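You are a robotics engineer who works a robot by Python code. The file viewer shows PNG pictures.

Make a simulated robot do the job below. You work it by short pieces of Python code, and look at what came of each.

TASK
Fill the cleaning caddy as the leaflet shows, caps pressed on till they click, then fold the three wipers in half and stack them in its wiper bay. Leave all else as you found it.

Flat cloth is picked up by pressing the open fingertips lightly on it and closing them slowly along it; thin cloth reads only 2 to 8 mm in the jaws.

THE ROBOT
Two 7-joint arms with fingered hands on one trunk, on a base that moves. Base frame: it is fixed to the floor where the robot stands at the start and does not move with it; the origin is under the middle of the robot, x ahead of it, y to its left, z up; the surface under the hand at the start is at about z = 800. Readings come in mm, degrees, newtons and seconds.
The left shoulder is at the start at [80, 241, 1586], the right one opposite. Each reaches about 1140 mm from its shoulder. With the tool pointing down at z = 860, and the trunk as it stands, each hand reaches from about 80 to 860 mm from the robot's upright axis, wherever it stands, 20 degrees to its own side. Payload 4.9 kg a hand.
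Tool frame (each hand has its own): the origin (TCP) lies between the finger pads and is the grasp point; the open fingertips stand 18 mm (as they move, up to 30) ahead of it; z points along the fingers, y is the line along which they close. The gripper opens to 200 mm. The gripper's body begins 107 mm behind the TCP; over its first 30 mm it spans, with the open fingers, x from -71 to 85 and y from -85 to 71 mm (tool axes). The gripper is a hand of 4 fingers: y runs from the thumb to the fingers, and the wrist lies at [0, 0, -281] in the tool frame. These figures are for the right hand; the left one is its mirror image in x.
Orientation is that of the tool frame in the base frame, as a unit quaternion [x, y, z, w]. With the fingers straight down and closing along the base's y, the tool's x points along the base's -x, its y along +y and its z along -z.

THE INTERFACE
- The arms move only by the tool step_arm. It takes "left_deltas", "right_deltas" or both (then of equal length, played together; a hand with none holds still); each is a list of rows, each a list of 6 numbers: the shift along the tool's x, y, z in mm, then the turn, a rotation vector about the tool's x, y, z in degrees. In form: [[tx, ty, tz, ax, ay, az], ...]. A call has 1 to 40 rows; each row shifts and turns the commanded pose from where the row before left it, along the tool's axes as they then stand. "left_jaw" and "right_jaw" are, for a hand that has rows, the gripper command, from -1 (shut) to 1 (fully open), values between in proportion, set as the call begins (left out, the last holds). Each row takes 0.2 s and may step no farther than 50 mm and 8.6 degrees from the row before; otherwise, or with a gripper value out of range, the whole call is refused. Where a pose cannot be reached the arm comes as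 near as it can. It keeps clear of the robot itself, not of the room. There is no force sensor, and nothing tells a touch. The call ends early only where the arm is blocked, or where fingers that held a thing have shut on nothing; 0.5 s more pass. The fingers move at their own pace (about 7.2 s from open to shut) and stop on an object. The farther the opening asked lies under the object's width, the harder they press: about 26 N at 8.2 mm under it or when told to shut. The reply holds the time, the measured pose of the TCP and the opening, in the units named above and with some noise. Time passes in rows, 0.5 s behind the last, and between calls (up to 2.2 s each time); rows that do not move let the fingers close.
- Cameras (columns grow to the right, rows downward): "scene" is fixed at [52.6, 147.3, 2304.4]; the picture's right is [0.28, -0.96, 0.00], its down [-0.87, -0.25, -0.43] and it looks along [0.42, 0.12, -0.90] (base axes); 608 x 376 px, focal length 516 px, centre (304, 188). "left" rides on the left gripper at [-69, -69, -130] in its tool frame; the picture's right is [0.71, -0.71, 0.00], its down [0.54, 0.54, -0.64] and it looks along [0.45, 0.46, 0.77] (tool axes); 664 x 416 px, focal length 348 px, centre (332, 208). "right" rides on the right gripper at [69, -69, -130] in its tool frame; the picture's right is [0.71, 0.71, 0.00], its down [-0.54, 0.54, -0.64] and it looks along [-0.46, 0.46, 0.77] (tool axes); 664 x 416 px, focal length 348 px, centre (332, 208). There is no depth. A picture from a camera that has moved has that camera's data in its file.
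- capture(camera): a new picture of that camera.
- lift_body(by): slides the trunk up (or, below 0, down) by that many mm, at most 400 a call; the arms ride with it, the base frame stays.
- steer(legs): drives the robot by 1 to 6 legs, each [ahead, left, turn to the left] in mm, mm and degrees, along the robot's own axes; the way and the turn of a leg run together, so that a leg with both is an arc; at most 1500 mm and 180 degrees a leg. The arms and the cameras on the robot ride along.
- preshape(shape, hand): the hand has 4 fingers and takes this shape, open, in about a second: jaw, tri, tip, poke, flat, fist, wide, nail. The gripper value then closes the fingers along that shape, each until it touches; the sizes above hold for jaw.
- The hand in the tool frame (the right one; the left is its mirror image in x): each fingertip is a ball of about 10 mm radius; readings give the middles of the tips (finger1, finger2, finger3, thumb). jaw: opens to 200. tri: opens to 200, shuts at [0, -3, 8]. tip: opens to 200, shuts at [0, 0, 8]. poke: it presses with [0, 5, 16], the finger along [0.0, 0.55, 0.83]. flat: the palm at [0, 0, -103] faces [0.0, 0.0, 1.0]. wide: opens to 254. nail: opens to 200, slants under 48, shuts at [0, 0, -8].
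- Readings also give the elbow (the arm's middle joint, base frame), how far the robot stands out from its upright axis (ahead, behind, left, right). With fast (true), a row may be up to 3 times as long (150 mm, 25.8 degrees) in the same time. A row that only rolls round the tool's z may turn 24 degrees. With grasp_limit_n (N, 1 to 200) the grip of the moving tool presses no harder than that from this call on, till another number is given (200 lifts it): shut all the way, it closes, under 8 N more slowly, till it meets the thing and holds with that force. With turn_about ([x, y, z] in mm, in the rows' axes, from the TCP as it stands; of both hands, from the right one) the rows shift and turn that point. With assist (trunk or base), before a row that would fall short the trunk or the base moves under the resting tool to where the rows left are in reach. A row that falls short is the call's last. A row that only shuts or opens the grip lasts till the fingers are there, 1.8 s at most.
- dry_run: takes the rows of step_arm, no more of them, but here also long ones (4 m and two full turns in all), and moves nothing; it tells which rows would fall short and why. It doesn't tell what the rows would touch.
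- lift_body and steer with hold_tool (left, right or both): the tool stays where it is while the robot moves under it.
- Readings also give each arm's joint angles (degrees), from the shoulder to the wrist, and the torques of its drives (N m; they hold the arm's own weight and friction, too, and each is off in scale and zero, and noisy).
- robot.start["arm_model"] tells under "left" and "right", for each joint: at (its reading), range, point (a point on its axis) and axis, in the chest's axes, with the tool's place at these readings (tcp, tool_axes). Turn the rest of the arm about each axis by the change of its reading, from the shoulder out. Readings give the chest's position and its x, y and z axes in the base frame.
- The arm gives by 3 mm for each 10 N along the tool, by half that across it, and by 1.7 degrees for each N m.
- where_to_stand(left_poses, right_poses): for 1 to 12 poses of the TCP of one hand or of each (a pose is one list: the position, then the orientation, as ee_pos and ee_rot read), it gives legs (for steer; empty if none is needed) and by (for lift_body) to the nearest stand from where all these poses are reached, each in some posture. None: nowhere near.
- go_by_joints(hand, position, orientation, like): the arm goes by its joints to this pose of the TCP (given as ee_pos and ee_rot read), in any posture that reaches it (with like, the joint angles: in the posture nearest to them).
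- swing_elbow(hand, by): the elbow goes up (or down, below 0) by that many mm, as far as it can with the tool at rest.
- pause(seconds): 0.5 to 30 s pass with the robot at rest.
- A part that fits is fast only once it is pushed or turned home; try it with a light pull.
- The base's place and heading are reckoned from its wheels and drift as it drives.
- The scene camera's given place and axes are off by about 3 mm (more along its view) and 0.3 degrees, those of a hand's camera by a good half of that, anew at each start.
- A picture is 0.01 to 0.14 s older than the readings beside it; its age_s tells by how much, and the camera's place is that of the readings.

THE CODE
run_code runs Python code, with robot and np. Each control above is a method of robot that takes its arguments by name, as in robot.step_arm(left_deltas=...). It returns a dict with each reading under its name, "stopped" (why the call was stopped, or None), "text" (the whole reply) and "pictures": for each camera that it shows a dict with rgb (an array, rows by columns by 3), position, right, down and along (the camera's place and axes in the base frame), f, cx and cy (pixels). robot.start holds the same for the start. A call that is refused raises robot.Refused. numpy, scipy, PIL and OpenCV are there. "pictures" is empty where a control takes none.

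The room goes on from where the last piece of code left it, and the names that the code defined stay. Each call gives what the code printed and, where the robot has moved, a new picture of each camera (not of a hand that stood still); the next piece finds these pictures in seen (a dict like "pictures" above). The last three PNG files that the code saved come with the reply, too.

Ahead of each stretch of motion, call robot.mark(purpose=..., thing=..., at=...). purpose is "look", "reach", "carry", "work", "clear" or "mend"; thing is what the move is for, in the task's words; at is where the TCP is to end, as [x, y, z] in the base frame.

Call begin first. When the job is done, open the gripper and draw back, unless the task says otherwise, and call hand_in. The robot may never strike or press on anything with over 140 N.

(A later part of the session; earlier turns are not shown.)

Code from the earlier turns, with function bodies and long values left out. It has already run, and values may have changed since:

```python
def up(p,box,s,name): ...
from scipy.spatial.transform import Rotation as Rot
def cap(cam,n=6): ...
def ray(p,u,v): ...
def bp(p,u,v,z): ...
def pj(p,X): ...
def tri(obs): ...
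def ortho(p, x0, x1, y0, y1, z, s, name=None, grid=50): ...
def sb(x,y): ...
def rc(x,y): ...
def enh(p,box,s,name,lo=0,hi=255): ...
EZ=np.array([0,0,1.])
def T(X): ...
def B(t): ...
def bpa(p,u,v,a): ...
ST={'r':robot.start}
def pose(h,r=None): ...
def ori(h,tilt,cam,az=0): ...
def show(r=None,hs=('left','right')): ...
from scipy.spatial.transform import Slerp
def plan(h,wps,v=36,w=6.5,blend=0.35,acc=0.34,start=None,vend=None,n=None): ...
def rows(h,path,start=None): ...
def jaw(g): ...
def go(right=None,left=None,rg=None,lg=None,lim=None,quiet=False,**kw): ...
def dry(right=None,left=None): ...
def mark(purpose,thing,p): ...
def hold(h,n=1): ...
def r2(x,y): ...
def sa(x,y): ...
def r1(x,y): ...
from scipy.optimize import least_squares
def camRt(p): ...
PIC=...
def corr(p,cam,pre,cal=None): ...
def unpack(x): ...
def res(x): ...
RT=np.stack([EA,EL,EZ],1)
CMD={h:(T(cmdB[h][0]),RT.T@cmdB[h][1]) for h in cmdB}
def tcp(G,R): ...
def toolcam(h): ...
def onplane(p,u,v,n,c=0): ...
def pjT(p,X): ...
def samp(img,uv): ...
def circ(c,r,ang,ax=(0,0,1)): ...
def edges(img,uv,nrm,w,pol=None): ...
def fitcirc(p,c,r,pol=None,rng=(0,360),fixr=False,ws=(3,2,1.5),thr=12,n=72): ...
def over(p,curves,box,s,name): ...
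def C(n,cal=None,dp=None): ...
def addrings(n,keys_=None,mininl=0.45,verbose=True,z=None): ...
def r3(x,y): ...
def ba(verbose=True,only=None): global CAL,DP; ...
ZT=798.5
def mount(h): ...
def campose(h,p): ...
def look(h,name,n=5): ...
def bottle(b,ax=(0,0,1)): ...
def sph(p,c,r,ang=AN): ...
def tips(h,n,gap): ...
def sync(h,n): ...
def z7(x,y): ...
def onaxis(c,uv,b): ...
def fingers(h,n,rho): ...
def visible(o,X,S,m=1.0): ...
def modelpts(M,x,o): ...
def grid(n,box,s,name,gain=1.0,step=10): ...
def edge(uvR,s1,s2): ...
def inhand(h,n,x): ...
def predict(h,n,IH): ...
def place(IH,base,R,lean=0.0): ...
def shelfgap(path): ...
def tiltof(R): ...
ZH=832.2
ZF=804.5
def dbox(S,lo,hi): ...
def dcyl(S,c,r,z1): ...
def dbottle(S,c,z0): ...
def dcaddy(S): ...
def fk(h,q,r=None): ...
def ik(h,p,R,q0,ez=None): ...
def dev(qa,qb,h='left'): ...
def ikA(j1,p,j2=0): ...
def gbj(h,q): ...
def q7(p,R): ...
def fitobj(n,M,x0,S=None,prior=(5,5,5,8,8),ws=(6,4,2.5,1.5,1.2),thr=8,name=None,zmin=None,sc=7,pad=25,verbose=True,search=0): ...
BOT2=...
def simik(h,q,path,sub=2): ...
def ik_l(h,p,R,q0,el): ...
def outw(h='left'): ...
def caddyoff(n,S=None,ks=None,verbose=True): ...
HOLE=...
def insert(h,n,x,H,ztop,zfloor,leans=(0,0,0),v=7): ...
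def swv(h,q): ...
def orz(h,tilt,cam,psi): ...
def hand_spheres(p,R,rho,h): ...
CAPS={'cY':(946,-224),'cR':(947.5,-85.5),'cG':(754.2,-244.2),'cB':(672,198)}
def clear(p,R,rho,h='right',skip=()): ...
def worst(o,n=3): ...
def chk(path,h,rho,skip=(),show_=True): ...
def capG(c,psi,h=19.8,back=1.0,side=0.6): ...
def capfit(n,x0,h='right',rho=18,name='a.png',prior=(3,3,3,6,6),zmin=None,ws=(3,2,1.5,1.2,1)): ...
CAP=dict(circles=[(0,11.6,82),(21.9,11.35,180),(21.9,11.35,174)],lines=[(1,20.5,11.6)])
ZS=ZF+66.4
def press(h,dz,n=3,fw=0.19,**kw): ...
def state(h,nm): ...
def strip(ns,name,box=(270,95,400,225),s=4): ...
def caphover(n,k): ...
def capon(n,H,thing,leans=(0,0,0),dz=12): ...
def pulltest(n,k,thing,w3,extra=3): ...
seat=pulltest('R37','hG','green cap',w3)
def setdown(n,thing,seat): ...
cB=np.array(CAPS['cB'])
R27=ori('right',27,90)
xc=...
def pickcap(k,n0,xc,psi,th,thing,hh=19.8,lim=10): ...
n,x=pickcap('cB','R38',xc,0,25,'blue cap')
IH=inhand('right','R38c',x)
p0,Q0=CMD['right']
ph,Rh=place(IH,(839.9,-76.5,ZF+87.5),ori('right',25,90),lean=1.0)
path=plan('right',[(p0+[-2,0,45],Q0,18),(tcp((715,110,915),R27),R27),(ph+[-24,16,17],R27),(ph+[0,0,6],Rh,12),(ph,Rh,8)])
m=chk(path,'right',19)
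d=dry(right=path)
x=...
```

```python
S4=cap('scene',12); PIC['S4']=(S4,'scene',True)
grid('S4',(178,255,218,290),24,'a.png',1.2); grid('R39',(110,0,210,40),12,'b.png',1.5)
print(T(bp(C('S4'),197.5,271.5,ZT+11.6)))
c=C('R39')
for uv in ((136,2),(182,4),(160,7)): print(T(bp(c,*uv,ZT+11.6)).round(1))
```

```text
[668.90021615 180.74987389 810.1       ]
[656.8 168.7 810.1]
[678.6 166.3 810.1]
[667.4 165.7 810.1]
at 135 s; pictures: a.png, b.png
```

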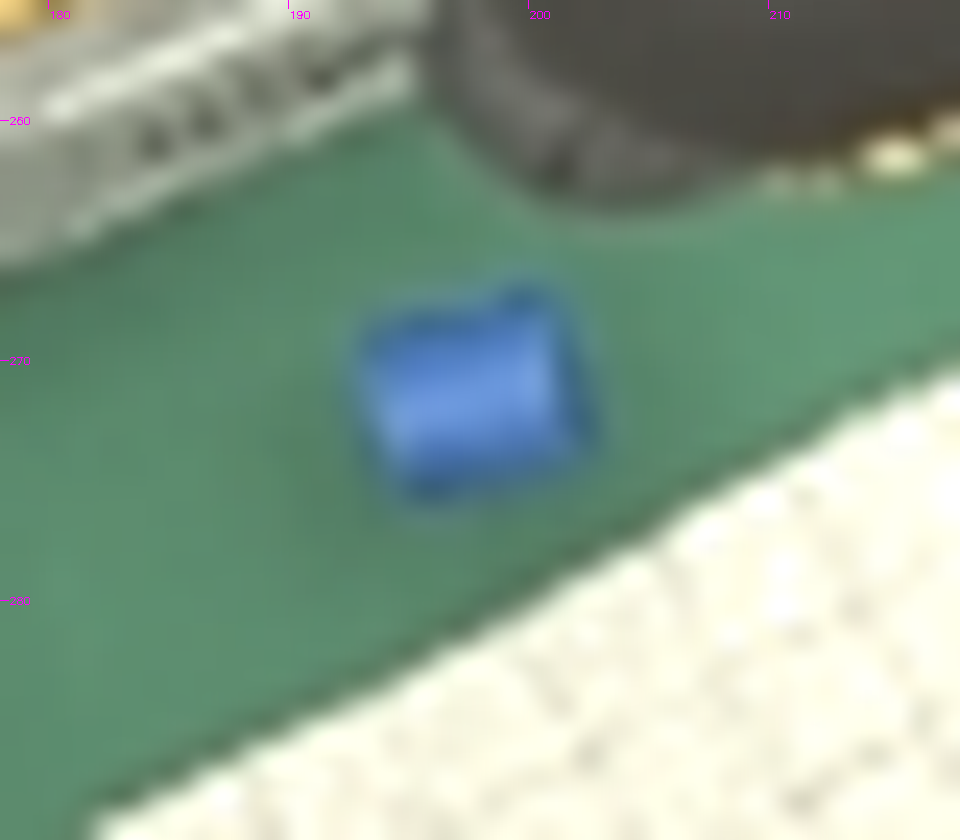

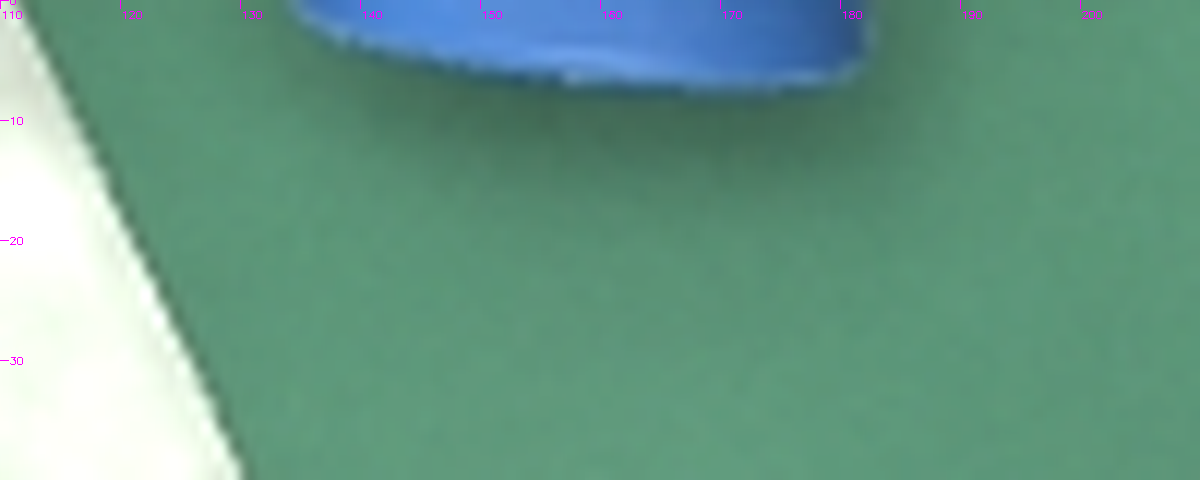

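```python
def pairpose(P,psi,phi,cam,rho,lower=True,h='right'):
    R_=orz(h,phi,cam,psi); d=np.array([np.cos(np.radians(psi)),np.sin(np.radians(psi)),0]); up_=d*np.cos(np.radians(phi))+EZ*np.sin(np.radians(phi))
    G=np.array(P,float)+(1 if lower else -1)*up_*rho/np.sqrt(2); return tcp(G,R_),R_
Pc=np.array([668,179,ZT+11.3])
for phi in (25,30,35,40):
    for psi in (60,66,72,78):
        p,R_=pairpose(Pc,psi,phi,90,37); print(phi,psi,worst(clear(p,R_,37),4))
for th in (50,55,60,65):
    for hz in (0,6,10):
        p,R_=pairpose((839.9,-76.5,ZS+12+hz),0,th,-90,31,lower=False); print('place',th,hz,worst(clear(p,R_,31,skip=()),4),worst(clear(p,R_,35,skip=()),2))
```

```text
25 60 [('caddy', -10.2), ('table', 1.3), ('tK', 38.9), ('hB', 99.0)]
25 66 [('caddy', -10.4), ('table', 1.3), ('tK', 41.1), ('hB', 99.0)]
25 72 [('caddy', -7.8), ('table', 1.3), ('tK', 44.4), ('hB', 99.0)]
25 78 [('caddy', -5.0), ('table', 1.3), ('tK', 48.8), ('hB', 99.0)]
30 60 [('caddy', -9.3), ('table', 1.3), ('tK', 33.1), ('tP', 88.0)]
30 66 [('caddy', -7.9), ('table', 1.3), ('tK', 34.3), ('tP', 88.1)]
30 72 [('caddy', -5.0), ('table', 1.3), ('tK', 36.9), ('tP', 89.5)]
30 78 [('caddy', -5.3), ('table', 1.3), ('tK', 40.9), ('tP', 92.3)]
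35 60 [('caddy', -7.0), ('table', 1.3), ('tK', 27.3), ('tP', 77.2)]
35 66 [('caddy', -4.8), ('table', 1.3), ('tK', 27.2), ('tP', 76.6)]
35 72 [('caddy', -2.2), ('table', 1.3), ('tK', 28.8), ('tP', 77.6)]
35 78 [('caddy', -5.6), ('table', 1.3), ('tK', 32.1), ('tP', 80.3)]
40 60 [('caddy', -3.2), ('table', 1.3), ('tK', 21.8), ('tP', 66.7)]
40 66 [('caddy', -1.7), ('table', 1.3), ('tK', 19.8), ('tP', 65.3)]
40 72 [('caddy', 0.6), ('table', 1.3), ('tK', 20.3), ('tP', 66.0)]
40 78 [('caddy', -5.7), ('table', 1.3), ('tK', 20.8), ('tP', 68.6)]
place 50 0 [('hG', -4.3), ('hB', 5.2), ('caddy', 5.6), ('hR', 6.1)] [('hG', -5.3), ('caddy', 3.8)]
place 50 6 [('hG', -0.7), ('hB', 7.2), ('hR', 9.6), ('caddy', 11.6)] [('hG', -1.7), ('hR', 8.6)]
place 50 10 [('hG', 1.6), ('hB', 9.3), ('hR', 11.9), ('caddy', 15.6)] [('hG', 0.6), ('hR', 11.0)]
place 55 0 [('hG', -4.2), ('caddy', 1.2), ('hB', 5.2), ('hR', 6.1)] [('hG', -5.3), ('caddy', -0.7)]
place 55 6 [('hG', -0.7), ('hB', 7.0), ('caddy', 7.2), ('hR', 9.6)] [('hG', -1.7), ('caddy', 5.3)]
place 55 10 [('hG', 1.5), ('hB', 7.0), ('hR', 9.8), ('caddy', 11.2)] [('hG', 0.6), ('hR', 9.0)]
place 60 0 [('hG', -4.1), ('caddy', -2.8), ('hB', 4.6), ('hR', 6.2)] [('hG', -5.3), ('caddy', -4.9)]
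place 60 6 [('hG', -0.8), ('caddy', 3.2), ('hB', 4.6), ('hR', 7.6)] [('hG', -1.8), ('caddy', 1.1)]
place 60 10 [('hG', 1.5), ('hB', 4.6), ('caddy', 7.2), ('hR', 7.6)] [('hG', 0.6), ('caddy', 5.1)]
place 65 0 [('caddy', -6.6), ('hG', -4.0), ('hB', 2.3), ('hR', 5.6)] [('caddy', -8.8), ('hG', -5.2)]
place 65 6 [('hG', -0.9), ('caddy', -0.6), ('hB', 2.3), ('hR', 5.6)] [('caddy', -2.8), ('hG', -1.8)]
place 65 10 [('hG', 1.4), ('hB', 2.3), ('caddy', 3.4), ('hR', 5.6)] [('hG', 0.6), ('caddy', 1.2)]
at 135 s; pictures: none, as the robot has not moved
```

```python
sync('right','R39')
p,R_=pairpose(Pc+[-6,0,52],72,42,90,36)
path=plan('right',[(p,R_)],v=25,w=7); m=chk(path,'right',36); d=dry(right=path)
if 'every row' in d['text']:
    mark('mend','blue cap',p); go(right=path,rg=52,lim=10)
    c=look('right','R40'); grid('R40',(180,40,440,230),5,'a.png',1.3)
```

```text
13 rows; least clearances [('tK', 23.1, 3), ('caddy', 23.4, 12), ('table', 53.3, 12), ('tP', 66.8, 4), ('hB', 99.0, 0), ('hR', 99.0, 0)]
every row is in reach
right fingertips at the last pose, as now bent (base frame): [[375.0, 582.0, 884.0], [391.0, 588.0, 883.0], [397.0, 577.0, 872.0], [382.0, 571.0, 873.0]]
clock 138.4 stopped None chest z 1305.5
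right: p [666.7 190.1 885.6] zax [ 0.21   0.633 -0.745] gap 54.0 wrist [ 608.   12. 1095.] elbow [ 494. -375. 1201.] q [22.8, 77.9, -105.7, 99.8, 65.1, -35.8, 59.2] | err [ 0.5 -1.8  0.8] rot [-0.1  0.  -0.3]
R40 cam-derived err [ 0.8 -0.2 -0. ] [-0.15 -0.01 -0.25]
at 138 s; pictures: scene, right, a.png
```

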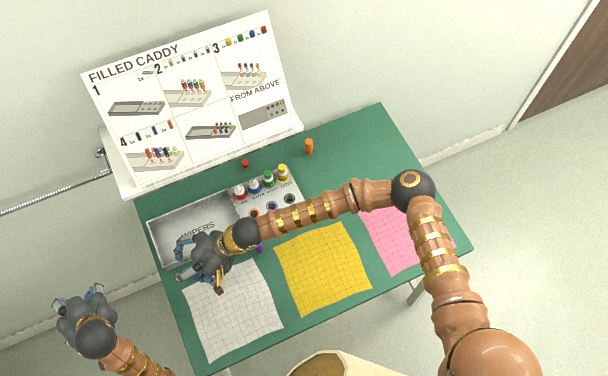

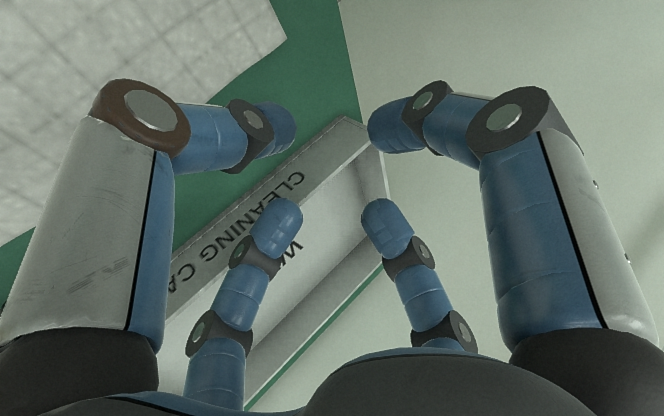

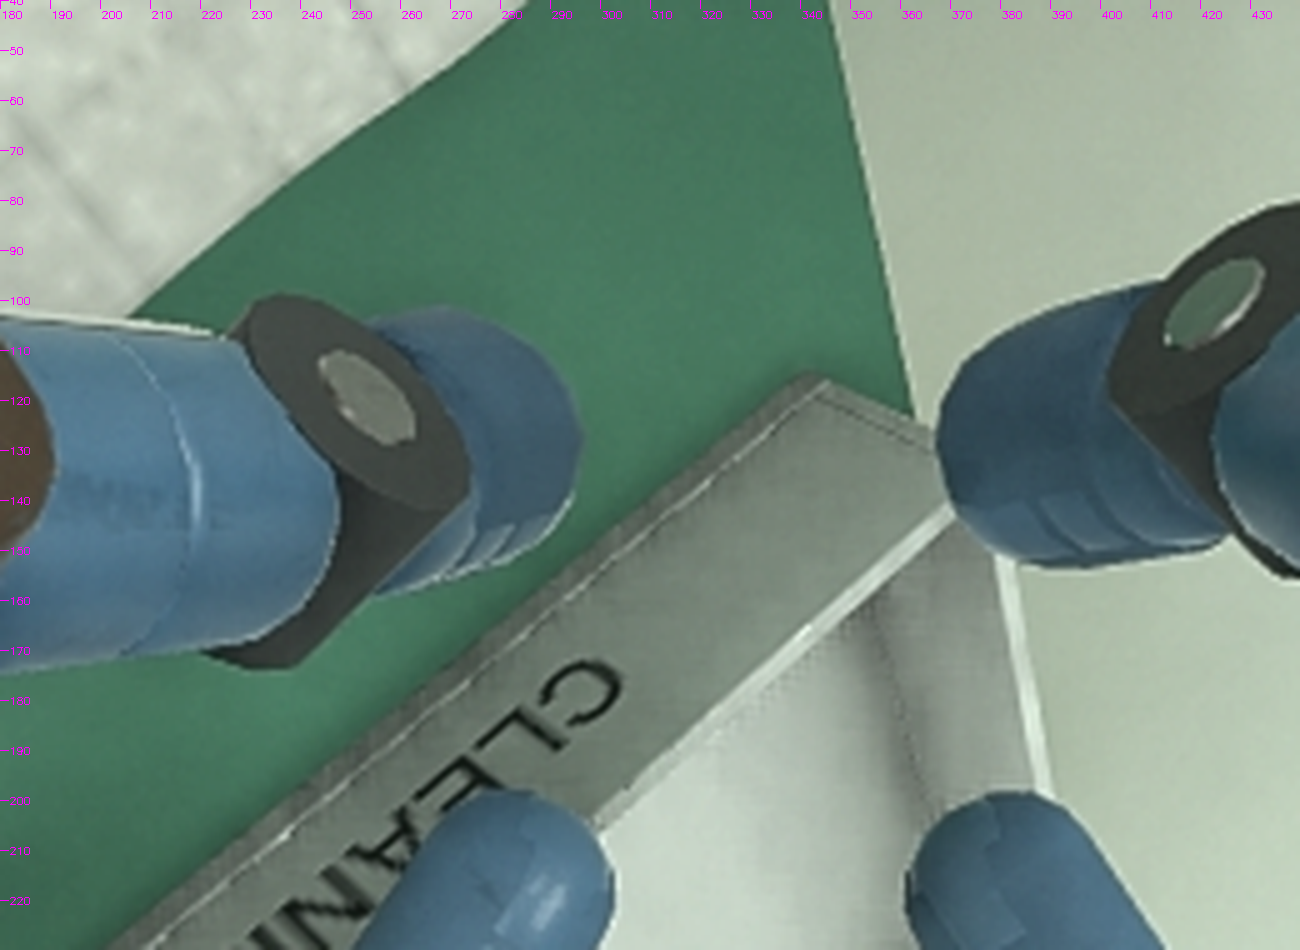

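```python
def vcam(h,p,R):
    M,m=mount(h); Rc=RT@R@M; return dict(position=B(p+R@m),right=Rc[:,0],down=Rc[:,1],along=Rc[:,2],f=348.5,cx=332,cy=208)
for off in ([-6,0,52],[-6,0,30],[-8,0,26],[-14,-5,28],[-14,-20,28],[-10,-35,20],[-20,-25,30]):
    p,R_=pairpose(Pc+off,72,42,90,36); print(off,pjT(vcam('right',p,R_),Pc).round(0),worst(clear(p,R_,37),2), round(dcyl(hand_spheres(p,R_,37,'right'),Pc,16,ZT+23.2),1))
```

```text
[-6, 0, 52] [230. 147.] [('caddy', 22.9), ('tK', 41.1)] 29.9
[-6, 0, 30] [251. 162.] [('caddy', 9.8), ('tK', 30.2)] 8.2
[-8, 0, 26] [256. 168.] [('caddy', 11.1), ('table', 26.8)] 3.9
[-14, -5, 28] [265. 168.] [('caddy', 17.3), ('tK', 24.9)] 5.7
[-14, -20, 28] [285. 152.] [('tK', 11.5), ('caddy', 17.3)] 11.3
[-10, -35, 20] [311. 137.] [('tK', -5.4), ('caddy', 12.7)] 19.5
[-20, -25, 30] [293. 153.] [('tK', 8.6), ('caddy', 23.5)] 15.1
at 138 s; pictures: none, as the robot has not moved
```

```python
p,R_=pairpose(Pc+[-22,-8,29],72,42,90,36); print(pjT(vcam('right',p,R_),Pc).round(0),worst(clear(p,R_,37),2), round(dcyl(hand_spheres(p,R_,37,'right'),Pc,16,ZT+23.2),1))
go(right=plan('right',[(p,R_)],v=12))
c=look('right','R41'); grid('R41',(210,110,350,240),8,'a.png',1.5)
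```

```text
[273. 174.] [('tK', 23.9), ('caddy', 25.3)] 6.6
clock 139.6 stopped None chest z 1305.2
right: p [649.5 182.6 862.7] zax [ 0.202  0.636 -0.745] gap 54.0 wrist [ 593.    4. 1072.] elbow [ 487. -384. 1186.] q [24.1, 76.1, -107.6, 101.3, 61.5, -35.0, 60.7] | err [-0.7 -1.3  0.9] rot [-0.1  0.2  0.2]
R41 cam-derived err [-0.5  0.3  0. ] [-0.1   0.05  0.16]
at 140 s; pictures: scene, right, a.png
```

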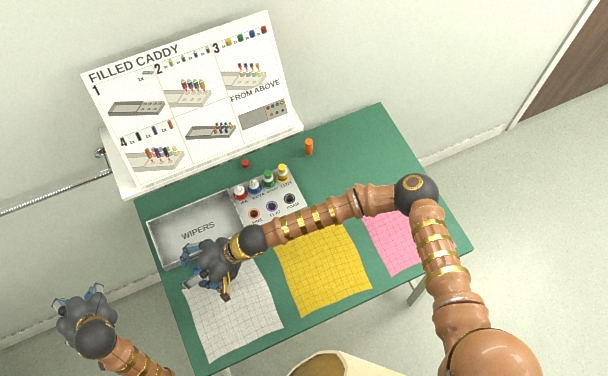

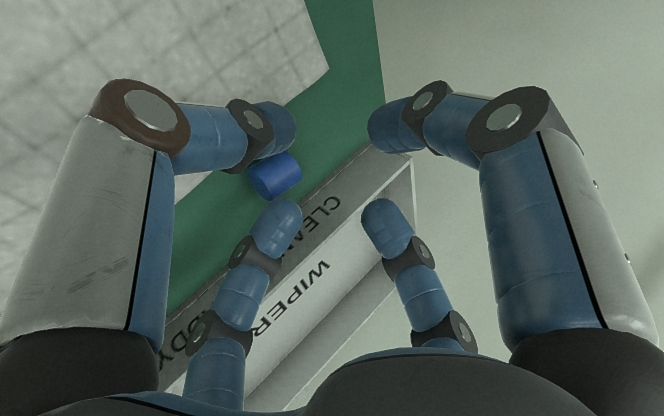

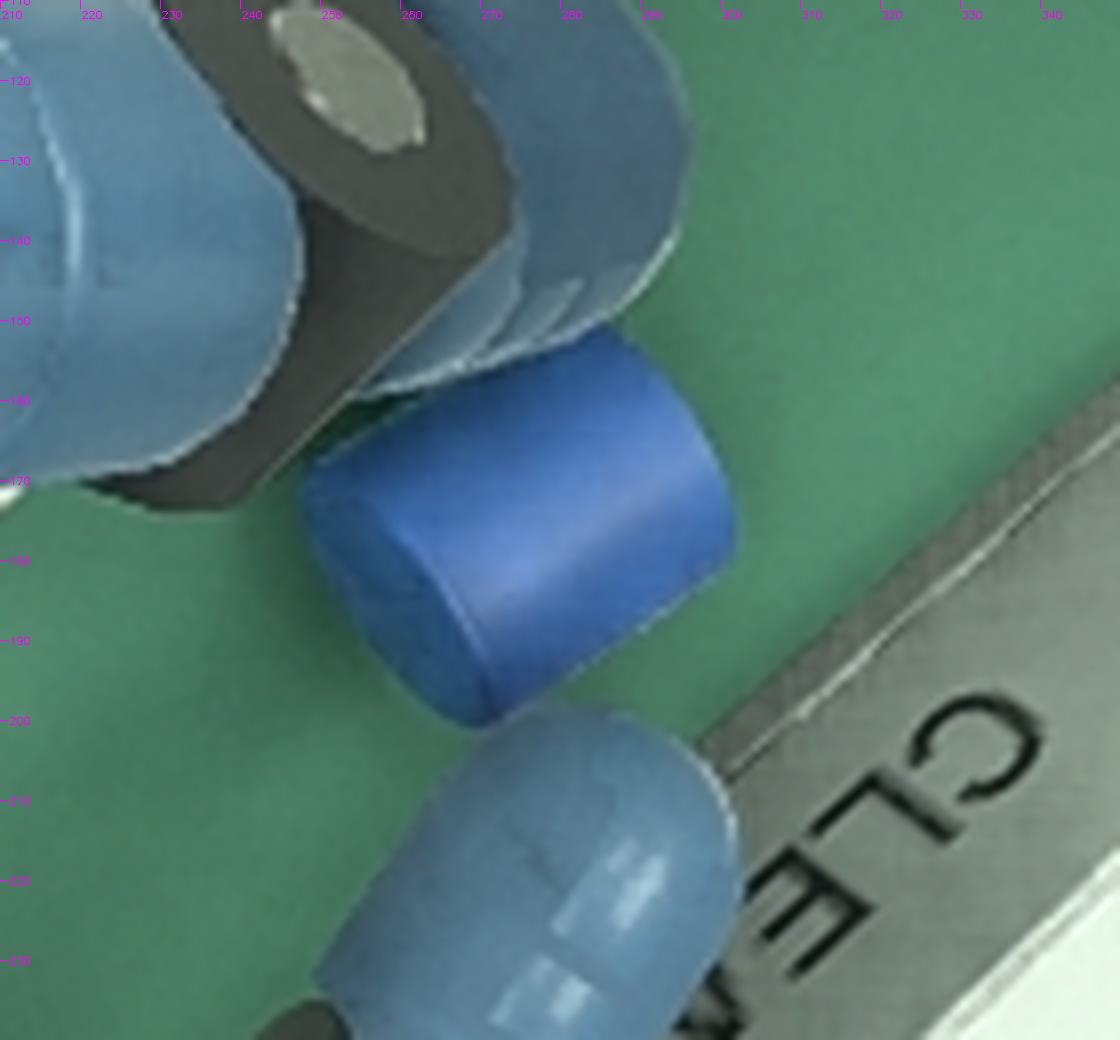

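```python
def cylpts(c,ax,o,r=11.55,L=22.1):
    # ax points from the opening to the closed top; c is the middle
    v=o-c; e1=v-ax*(v@ax); D=np.linalg.norm(e1); e1/=D; e2=np.cross(ax,e1); Pp=[];Tt=[]
    for sg in (1,-1):
        hr=180 if sg==topside else 85
        a=np.radians(np.linspace(-hr,hr,40 if hr>90 else 24))[:,None]; Pp.append(c+ax*sg*L/2+(r-(.25 if sg>0 else 0))*(np.cos(a)*e1+np.sin(a)*e2)); Tt.append(-np.sin(a)*e1+np.cos(a)*e2)
    a=np.arccos(r/D)
    for sg in (1,-1):
        hh=np.linspace(-L/2+1,L/2-1.5,16)[:,None]; Pp.append(c+ax*hh+r*(np.cos(a)*e1+sg*np.sin(a)*e2)); Tt.append(np.tile(ax,(16,1)))
    return np.concatenate(Pp),np.concatenate(Tt)
def fitcyl(n,c0,ax0,S=None,prior=(5,5,5,15,15),ws=(4,3,2,1.5,1.2),name=None,thr=7,L=22.1,r=11.55,pad=35):
    global topside
    c=C(n); img=c['rgb'].astype(float); o=T(c['position']); c0=np.array(c0,float); ax0=np.array(ax0,float)/np.linalg.norm(ax0)
    topside=1 if (o-c0)@ax0>0 else -1
    u1=np.cross(ax0,EZ if abs(ax0[2])<.9 else [0,1,0]); u1/=np.linalg.norm(u1); u2=np.cross(u1,ax0); prior=np.array(prior,float); fr=prior>0; x=np.zeros(5)
    def pa(x): a=ax0+u1*np.tan(np.radians(x[3]))+u2*np.tan(np.radians(x[4])); return c0+x[:3],a/np.linalg.norm(a)
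    for w in ws:
        X,Tg=cylpts(*pa(x),o,r,L); uv=pjT(c,X); tg=pjT(c,X+0.1*Tg)-uv; nr=np.stack([tg[:,1],-tg[:,0]],1); nr/=np.linalg.norm(nr,axis=1)[:,None]
        e,pk=edges(img,uv,nr,w); ok=pk>thr
        if S is not None: ok&=visible(o,X,S,0.3)
        def full(y): z=x.copy(); z[fr]=y; return z
        s=least_squares(lambda y:np.concatenate([((pjT(c,cylpts(*pa(full(y)),o,r,L)[0])-e)*nr).sum(1)[ok]/.5,y/prior[fr]]),x[fr],loss='cauchy',f_scale=max(.7,w/2)); x=full(s.x)
    cc,ax=pa(x); rs=np.abs(s.fun[:-fr.sum()])*.5
    print(n,'centre',cc.round(1),'axis',ax.round(3),'az',np.degrees(np.arctan2(-ax[1],-ax[0])).round(1),'sd',np.sqrt(np.diag(np.linalg.inv(s.jac.T@s.jac))).round(1),'pts',ok.sum(),'inl',(rs<.5).sum())
    if name:
        X,_=cylpts(cc,ax,o,r,L); uv=pjT(c,X); box=np.array([uv[:,0].min()-pad,uv[:,1].min()-pad,uv[:,0].max()+pad,uv[:,1].max()+pad]).astype(int); over(c,[X[ok]],tuple(box),7,name)
    return cc,ax
cc,ax=fitcyl('R41',T(bp(C('R41'),275,175.5,ZT+11.3)),[-np.cos(1.4),-np.sin(1.4),0],fingers('right','R41',36),prior=(5,5,0,15,0),name='a.png')
azc=np.degrees(np.arctan2(-ax[1],-ax[0]))
res_=[]
for phi in (38,40,42,44,46):
    for psi in np.arange(64,84,2):
        p,R_=pairpose(cc,psi,phi,90,35.5); o=clear(p,R_,35.5); res_.append((round(o['caddy'],1),phi,psi,round(o['table'],1),round(o['tK'],1)))
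print(sorted(res_)[::-1][:10])
```

```text
R41 centre [669.1 179.4 809.8] axis [-0.182 -0.983  0.   ] az 79.5 sd [0.1 0.1 0.7] pts 70 inl 52
[(np.float64(2.6), 46, np.int64(70), np.float64(1.3), np.float64(8.1)), (np.float64(2.0), 46, np.int64(68), np.float64(1.3), np.float64(9.3)), (np.float64(1.5), 46, np.int64(72), np.float64(1.3), np.float64(7.3)), (np.float64(1.5), 46, np.int64(66), np.float64(1.3), np.float64(10.6)), (np.float64(1.5), 44, np.int64(70), np.float64(1.3), np.float64(12.3)), (np.float64(1.3), 44, np.int64(72), np.float64(1.3), np.float64(11.6)), (np.float64(1.0), 46, np.int64(64), np.float64(1.3), np.float64(11.8)), (np.float64(1.0), 42, np.int64(72), np.float64(1.3), np.float64(15.8)), (np.float64(0.8), 44, np.int64(68), np.float64(1.3), np.float64(12.7)), (np.float64(0.4), 42, np.int64(70), np.float64(1.3), np.float64(15.8))]
at 140 s; pictures: a.png
```

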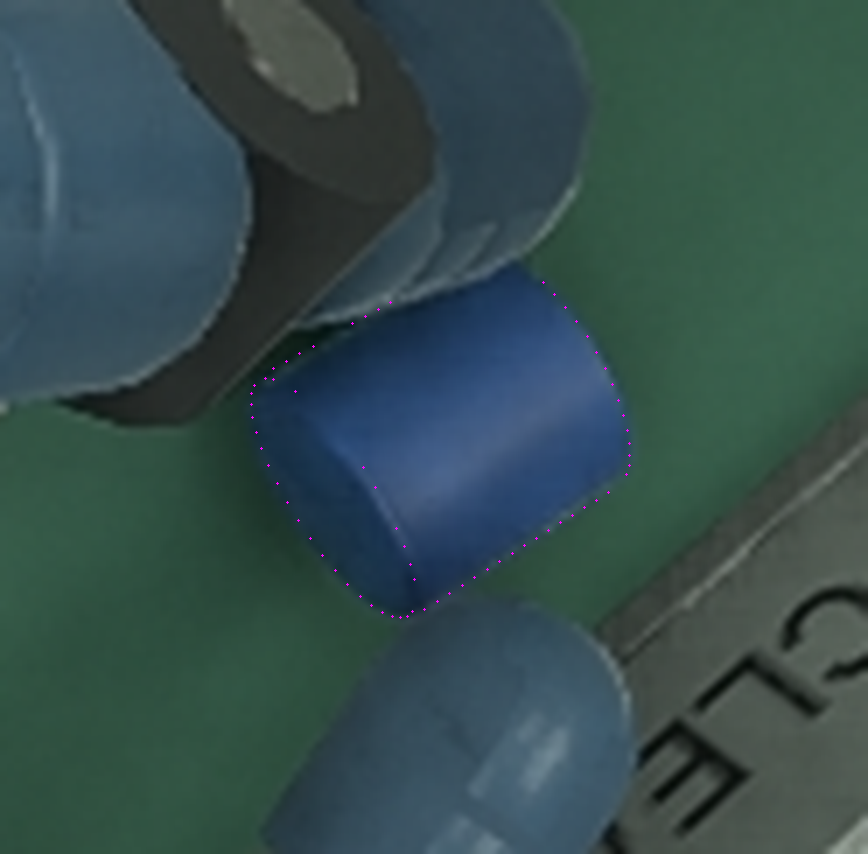

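```python
sync('right','R41'); psi,phi=73,43; dv=np.array([np.cos(np.radians(psi)),np.sin(np.radians(psi)),0]); nv=np.array([dv[1],-dv[0],0])
P0=np.array([cc[0],cc[1],ZT+11.0])-4.5*dv
w=[(*pairpose(P0-4*nv+[0,0,27],psi,phi,90,36.5),10),(*pairpose(P0-3*nv+[0,0,10],psi,phi,90,36.5),7),(*pairpose(P0-4*nv,psi,phi,90,36.5),5)]
path=plan('right',w); m=chk(path,'right',36.5)
def dlying(S,c,ax):
    v=S[:,:3]-c; t=v@ax; r=np.linalg.norm(v-t[:,None]*ax,axis=1); return (np.hypot(np.maximum(r-11.6,0),np.maximum(np.abs(t)-11.1,0))-S[:,3]).min()
print([round(float(dlying(hand_spheres(p,R,36.5,'right'),cc,ax)),1) for p,R in path])
if m['caddy']>2:
    mark('mend','blue cap',path[-1][0]); go(right=path)
    c=look('right','R42'); cc,ax=fitcyl('R42',cc,ax,fingers('right','R42',36),prior=(5,5,0,15,0),name='a.png')
    tp=np.array(tips('right','R42',53.5)); print(tp.round(1),'pair mid',(tp[np.argsort(tp[:,2])[:2]].mean(0)-cc).round(1))
```

```text
9 rows; least clearances [('table', 1.0, 8), ('caddy', 4.2, 5), ('tK', 12.4, 8), ('tP', 56.0, 8), ('hB', 99.0, 0), ('hR', 99.0, 0)]
[7.9, 8.6, 10.5, 8.5, 4.6, 1.9, 0.3, -0.3, -0.4]
clock 141.9 stopped None chest z 1306.0
right: p [668.1 187.  834.3] zax [ 0.203  0.653 -0.73 ] gap 53.0 wrist [ 611.    4. 1039.] elbow [ 486. -372. 1172.] q [22.7, 74.2, -108.9, 95.7, 64.4, -30.6, 55.2] | err [ 0.2 -2.1  1.3] rot [ 0.2  0.1 -0.4]
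R42 cam-derived err [ 0.5 -0.5  0.4] [ 0.14  0.08 -0.3 ]
R42 centre [668.7 179.3 809.8] axis [-0.149 -0.989  0.   ] az 81.4 sd [0.1 0.1 0.6] pts 81 inl 56
[[650.9 219.6 845.4]
 [700.5 204.2 845.3]
 [689.2 168.  809.7]
 [639.5 183.4 809.8]] pair mid [-4.4 -3.6 -0. ]
at 142 s; pictures: scene, right, a.png
```

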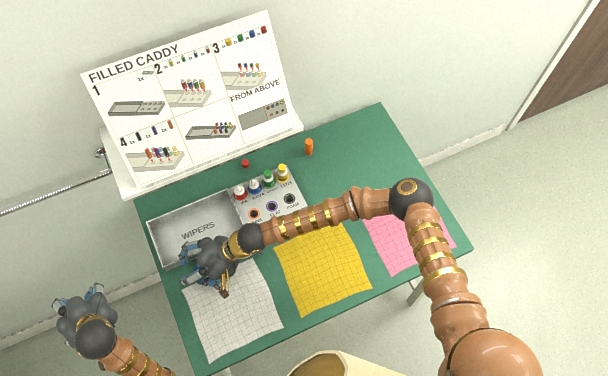

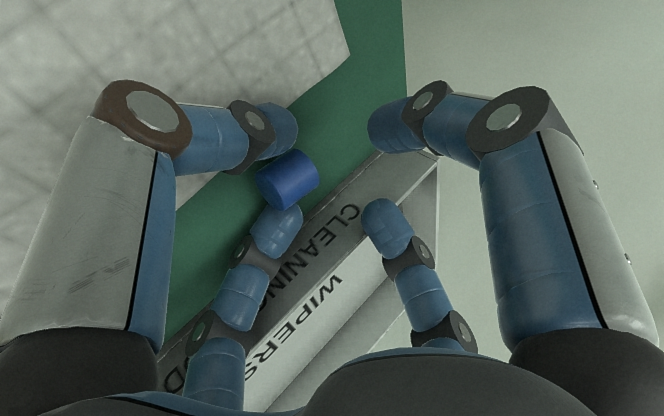

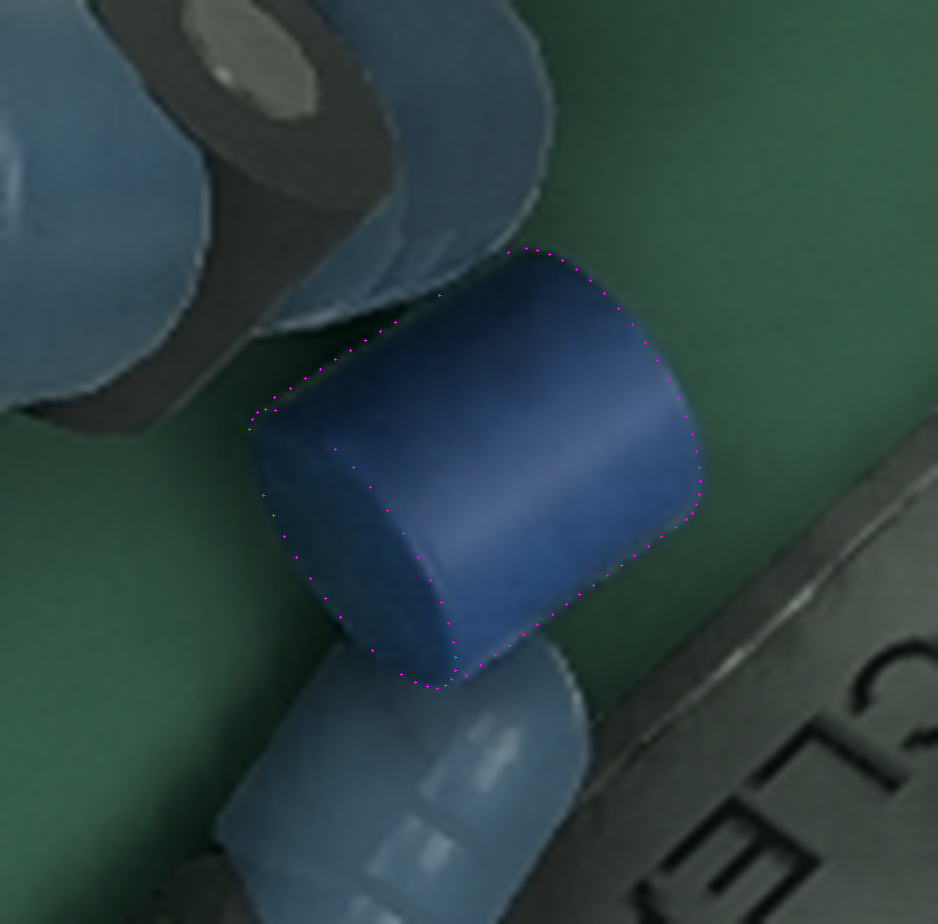

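```python
p,R_=CMD['right']; dl=2.6*nv+1.5*dv+np.array([0,0,-1.6])
go(right=[(p+dl*0.5,R_),(p+dl,R_),(p+dl,R_),(p+dl,R_),(p+dl,R_)],rg=31,lim=7); print(ST['r']['right_fingertips'])
c=look('right','R43'); cc2,ax2=fitcyl('R43',cc+[0,1,1],ax,fingers('right','R43',29),prior=(4,4,3,12,8),name='a.png')
```

```text
clock 143.3 stopped None chest z 1305.9
right: p [671.  188.1 832.6] zax [ 0.202  0.653 -0.73 ] gap 37.1 wrist [ 614.    5. 1038.] elbow [ 487. -370. 1171.] q [22.5, 74.2, -108.9, 95.1, 64.7, -30.4, 54.7] | err [ 0.2 -1.6  1.2] rot [ 0.2  0.  -0.3]
[[20.7, -0.5, 3.9], [0.8, 19.8, 3.8], [-24.9, 1.9, 6.5], [0.0, -25.3, 7.0]]
R43 cam-derived err [ 0.5 -0.2  0.4] [ 0.14  0.01 -0.3 ]
R43 centre [667.3 180.4 814.8] axis [-0.161 -0.987 -0.028] az 80.8 sd [0.6 0.2 0.5 0.6 0.5] pts 59 inl 45
at 143 s; pictures: scene, right, a.png
```

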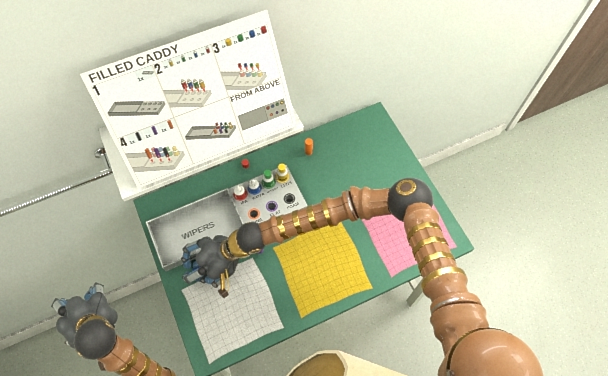

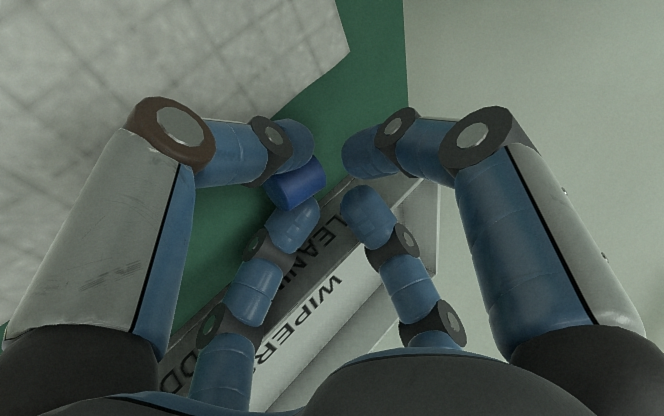

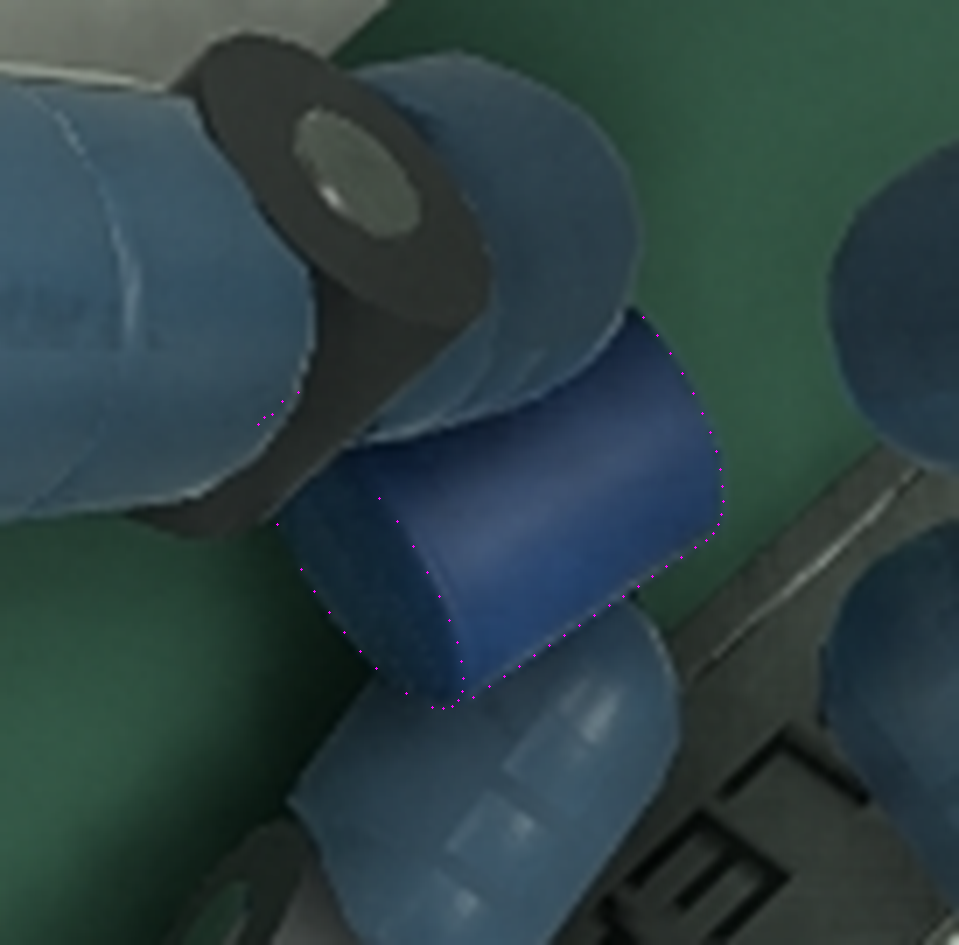

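```python
sync('right','R43'); p0,Q0=CMD['right']; IH=(Q0.T@(cc2-11.05*ax2-p0),Q0.T@ax2)
ph,Rh=place(IH,(839.9,-76.5,ZF+90),ori('right',47,-90)); print(tiltof(Rh),Rh[:,2].round(2),np.degrees(Rot.from_matrix(Q0.T@Rh).magnitude()))
for yaw in (-12,-6,0,6,12):
    Ry=Rot.from_euler('z',yaw,degrees=True).as_matrix()@Rh
    for hz in (6,9):
        p,R_=place(IH,(839.9,-76.5,ZS+hz),Ry); print(yaw,hz,worst(clear(p,R_,27),4),worst(clear(p,R_,33.5),3))
Rm=Slerp([0,1],Rot.from_matrix([Q0,Rh]))([0.08,0.75]).as_matrix()
path=plan('right',[(p0+[-6,0,30],Q0,10),(p0+[-6,-5,85],Rm[0],24),((770,20,935),Rm[1]),(ph+[-14,6,22],Rh,24),(ph,Rh,10)],w=7)
m=chk(path,'right',26); d=dry(right=path); o=simik('right',ST['r']['right_joint angles'],path); print([x[0].round(0).tolist() for x in o[::5]],o[-1][0].round(0),o[-1][1].round(0)); print([tiltof(R) for p,R in path])
```

```text
49.0 [ 0.75  0.09 -0.66] 126.25092718887224
-12 6 [('hG', -1.6), ('hR', -0.1), ('hB', 0.6), ('caddy', 10.2)] [('hG', -4.3), ('hR', -2.3), ('hB', 5.3)]
-12 9 [('hR', -0.1), ('hG', 0.2), ('hB', 0.6), ('caddy', 13.2)] [('hR', -2.3), ('hG', -2.3), ('hB', 5.3)]
-6 6 [('hG', -2.6), ('hB', 0.6), ('hR', 3.4), ('caddy', 10.2)] [('hG', -4.7), ('hR', 1.8), ('hB', 5.3)]
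-6 9 [('hG', -0.7), ('hB', 0.6), ('hR', 3.4), ('caddy', 13.2)] [('hG', -2.5), ('hR', 1.8), ('hB', 5.3)]
0 6 [('hG', -3.0), ('hB', 0.6), ('hR', 6.9), ('caddy', 10.2)] [('hG', -4.3), ('hB', 5.3), ('hR', 5.9)]
0 9 [('hG', -1.0), ('hB', 0.6), ('hR', 6.9), ('caddy', 13.2)] [('hG', -2.2), ('hB', 5.3), ('hR', 5.9)]
6 6 [('hG', -2.8), ('hB', 0.6), ('caddy', 10.2), ('hR', 10.4)] [('hG', -3.2), ('hB', 5.3), ('caddy', 6.7)]
6 9 [('hG', -0.7), ('hB', 0.6), ('hR', 10.4), ('caddy', 13.2)] [('hG', -1.3), ('hB', 5.3), ('caddy', 9.7)]
12 6 [('hG', -1.9), ('hB', 0.6), ('caddy', 10.2), ('hR', 12.9)] [('hG', -1.7), ('hB', 5.3), ('caddy', 6.7)]
12 9 [('hG', 0.2), ('hB', 0.6), ('caddy', 13.2), ('hR', 13.9)] [('hG', 0.3), ('hB', 5.3), ('caddy', 9.7)]
27 rows; least clearances [('hB', 3.6, 26), ('caddy', 5.2, 0), ('table', 7.5, 0), ('hG', 9.5, 26), ('hR', 12.5, 26), ('tK', 13.1, 0)]
every row is in reach
right fingertips at the last pose, as now bent (base frame): [[683.0, 456.0, 881.0], [665.0, 478.0, 885.0], [681.0, 493.0, 907.0], [705.0, 466.0, 903.0]]
[[22.0, 74.0, -109.0, 95.0, 65.0, -31.0, 55.0], [22.0, 83.0, -107.0, 101.0, 68.0, -36.0, 53.0], [19.0, 95.0, -112.0, 101.0, 73.0, -42.0, 29.0], [17.0, 104.0, -120.0, 103.0, 63.0, -46.0, 12.0], [18.0, 108.0, -131.0, 107.0, 40.0, -48.0, 3.0], [19.0, 105.0, -137.0, 105.0, 24.0, -48.0, -1.0]] [  19.  105. -137.  105.   24.  -48.   -1.] [ 505. -362. 1389.]
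[43.1, 43.1, 43.1, 42.9, 41.7, 39.8, 37.5, 34.9, 32.5, 30.5, 28.9, 27.8, 27.4, 27.6, 28.5, 29.9, 31.8, 34.1, 36.7, 39.5, 42.4, 45.4, 48.1, 49.0, 49.0, 49.0, 49.0]
at 143 s; pictures: scene
```

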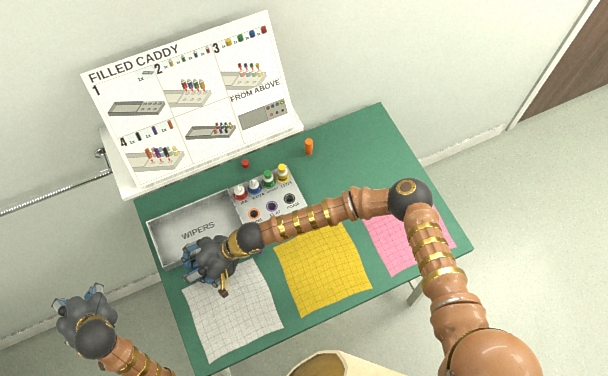

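```python
Ry=Rot.from_euler('z',12,degrees=True).as_matrix()@Rh
ph,Rh2=place(IH,(839.9,-76.5,ZF+89),Ry)
Rm=Slerp([0,1],Rot.from_matrix([Q0,Rh2]))([0.08,0.75]).as_matrix()
path=plan('right',[(p0+[-6,0,30],Q0,10),(p0+[-6,-5,85],Rm[0],24),((770,20,935),Rm[1]),(ph+[-14,6,22],Rh2,24),(ph,Rh2,10)],w=7)
m=chk(path,'right',26); d=dry(right=path)
if 'every row' in d['text']:
    mark('mend','blue cap',ph); go(right=path); print(ST['r']['right_fingertips'])
    c=look('right','R44'); q,Q=campose('right',PIC['R44'][0]); axp=Q@IH[1]; cp=q+Q@IH[0]+11.05*axp; print('pred',cp.round(1),axp.round(3))
    cc3,ax3=fitcyl('R44',cp,axp,fingers('right','R44',27),prior=(2,2,2,6,6),name='a.png',ws=(3,2,1.5,1.2),pad=70)
    xb=fitobj('R44',BOT2,(*HOLE['hB'][:2],ZF,0,0),fingers('right','R44',23),prior=(2,2,0,0,0),zmin=ZH+1,ws=(3,2,1.5,1.2)); caddyoff('R44',fingers('right','R44',23))
```

```text
28 rows; least clearances [('hB', 3.2, 27), ('caddy', 5.2, 0), ('table', 7.5, 0), ('hG', 9.6, 27), ('tK', 13.1, 0), ('hR', 18.1, 27)]
every row is in reach
right fingertips at the last pose, as now bent (base frame): [[688.0, 455.0, 880.0], [666.0, 472.0, 884.0], [677.0, 490.0, 906.0], [707.0, 469.0, 901.0]]
clock 149.5 stopped None chest z 1305.9
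right: p [822.8 -79.2 895.6] zax [ 0.717  0.243 -0.654] gap 34.7 wrist [ 621. -147. 1079.] elbow [ 482. -435. 1349.] q [29.5, 98.8, -129.3, 104.9, 17.8, -40.2, -17.1] | err [-0.3 -1.7  1.2] rot [-0.  -0.2 -0.4]
[[18.2, 0.6, 3.7], [0.4, 17.6, 4.2], [-25.1, 2.2, 6.4], [0.0, -25.3, 7.0]]
R44 cam-derived err [-0.   0.   0.4] [-0.05 -0.23 -0.21]
pred [839.8 -76.5 905. ] [-0.004  0.001  1.   ]
R44 centre [841.7 -74.2 903.3] axis [-0.038 -0.031  0.999] az 39.6 sd [0.4 0.7 0.3 0.7 0.6] pts 56 inl 43
R44 pose [839.81 -78.12 804.5    0.     0.  ] sd [0.33 0.24] pts 25 / 206 inl 14 med 0.39
R44 caddy shift [1.4  0.47 1.26] sd [0.08 0.1  0.17] {'hY': 0, 'hG': 38, 'hB': 19, 'hR': 20, 'hK': 16, 'hP': 11, 'hO': 0} med 0.17
at 150 s; pictures: scene, right, a.png
```

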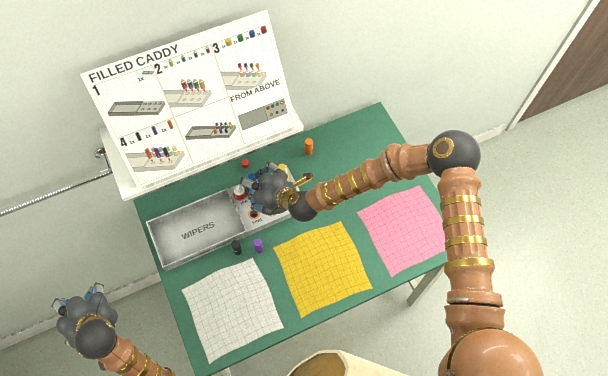

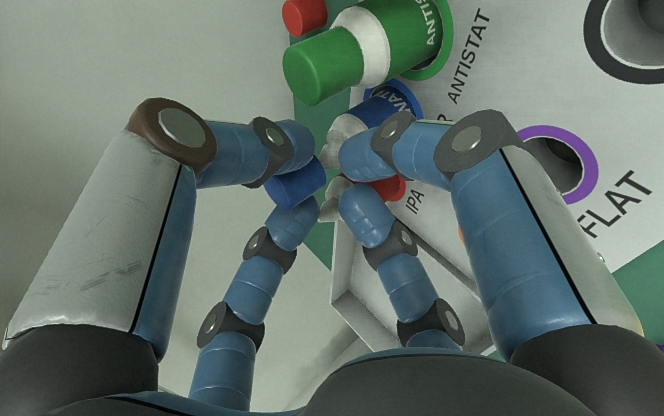

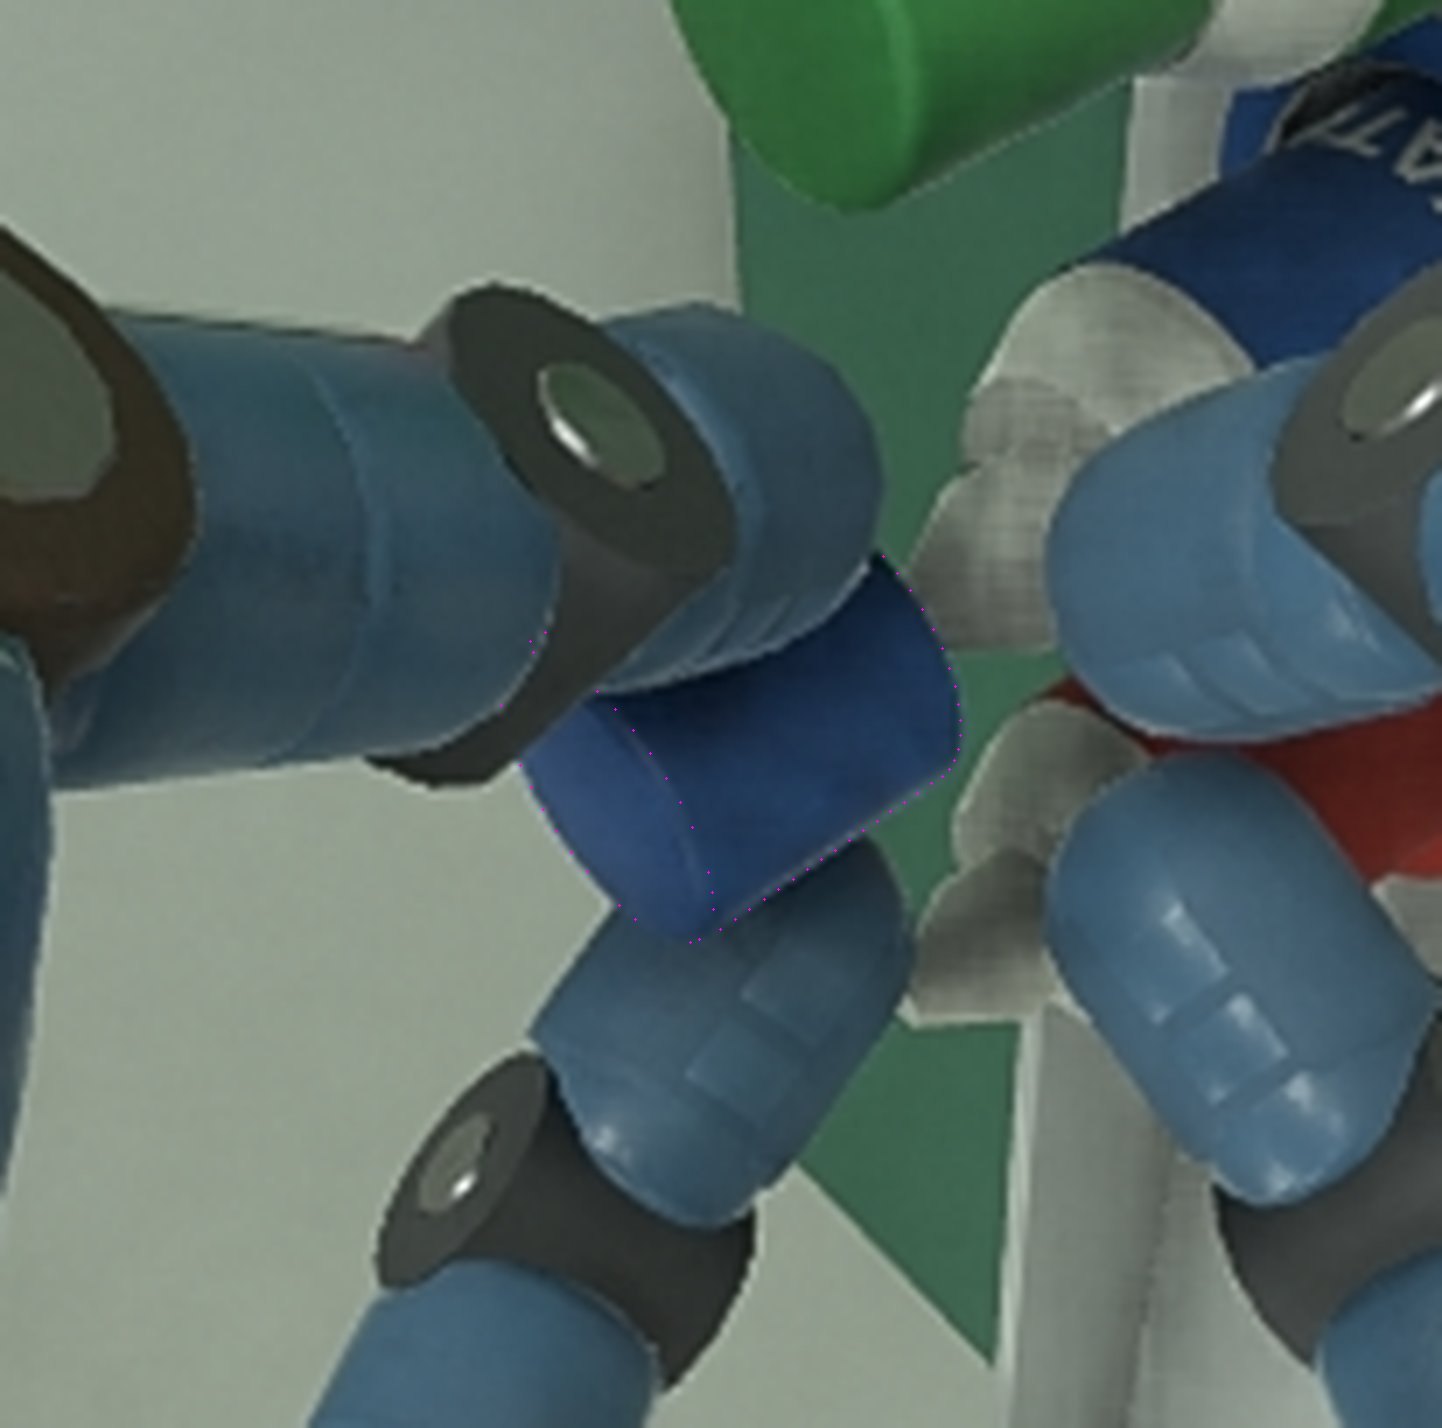

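```python
sync('right','R44'); p0,Q0=CMD['right']
t1=p0+np.array([0.6,-0.3,-13.5]); path=plan('right',[(t1,Q0,4)]); chk(path,'right',25)
mark('mend','blue cap',t1); go(right=path,quiet=True); state('right','R45')
t2=t1+np.array([-2.6,-0.6,-3.0])
go(right=[(t1+(t2-t1)*0.5,Q0),(t2,Q0),(t2,Q0)],rg=46,quiet=True); state('right','R46')
strip(['R45','R46'],'a.png',box=(230,50,420,250),s=4)
```

```text
6 rows; least clearances [('hB', -1.1, 5), ('hG', 0.6, 5), ('hR', 13.9, 5), ('caddy', 14.7, 5), ('hY', 37.5, 5), ('table', 48.4, 5)]
R45 tcp [823.3 -77.4 880.9] give [-0.4  0.4 -0.5] rot [-0.   0.   0.5] gap 34.8 tq [1.33, 31.99, 14.37, -2.2] stop None
R46 tcp [820.8 -78.3 878. ] give [-0.2  0.1 -0.4] rot [-0.   0.   0.5] gap 46.1 tq [0.46, 31.68, 13.9, -2.31] stop None
at 152 s; pictures: scene, right, a.png
```

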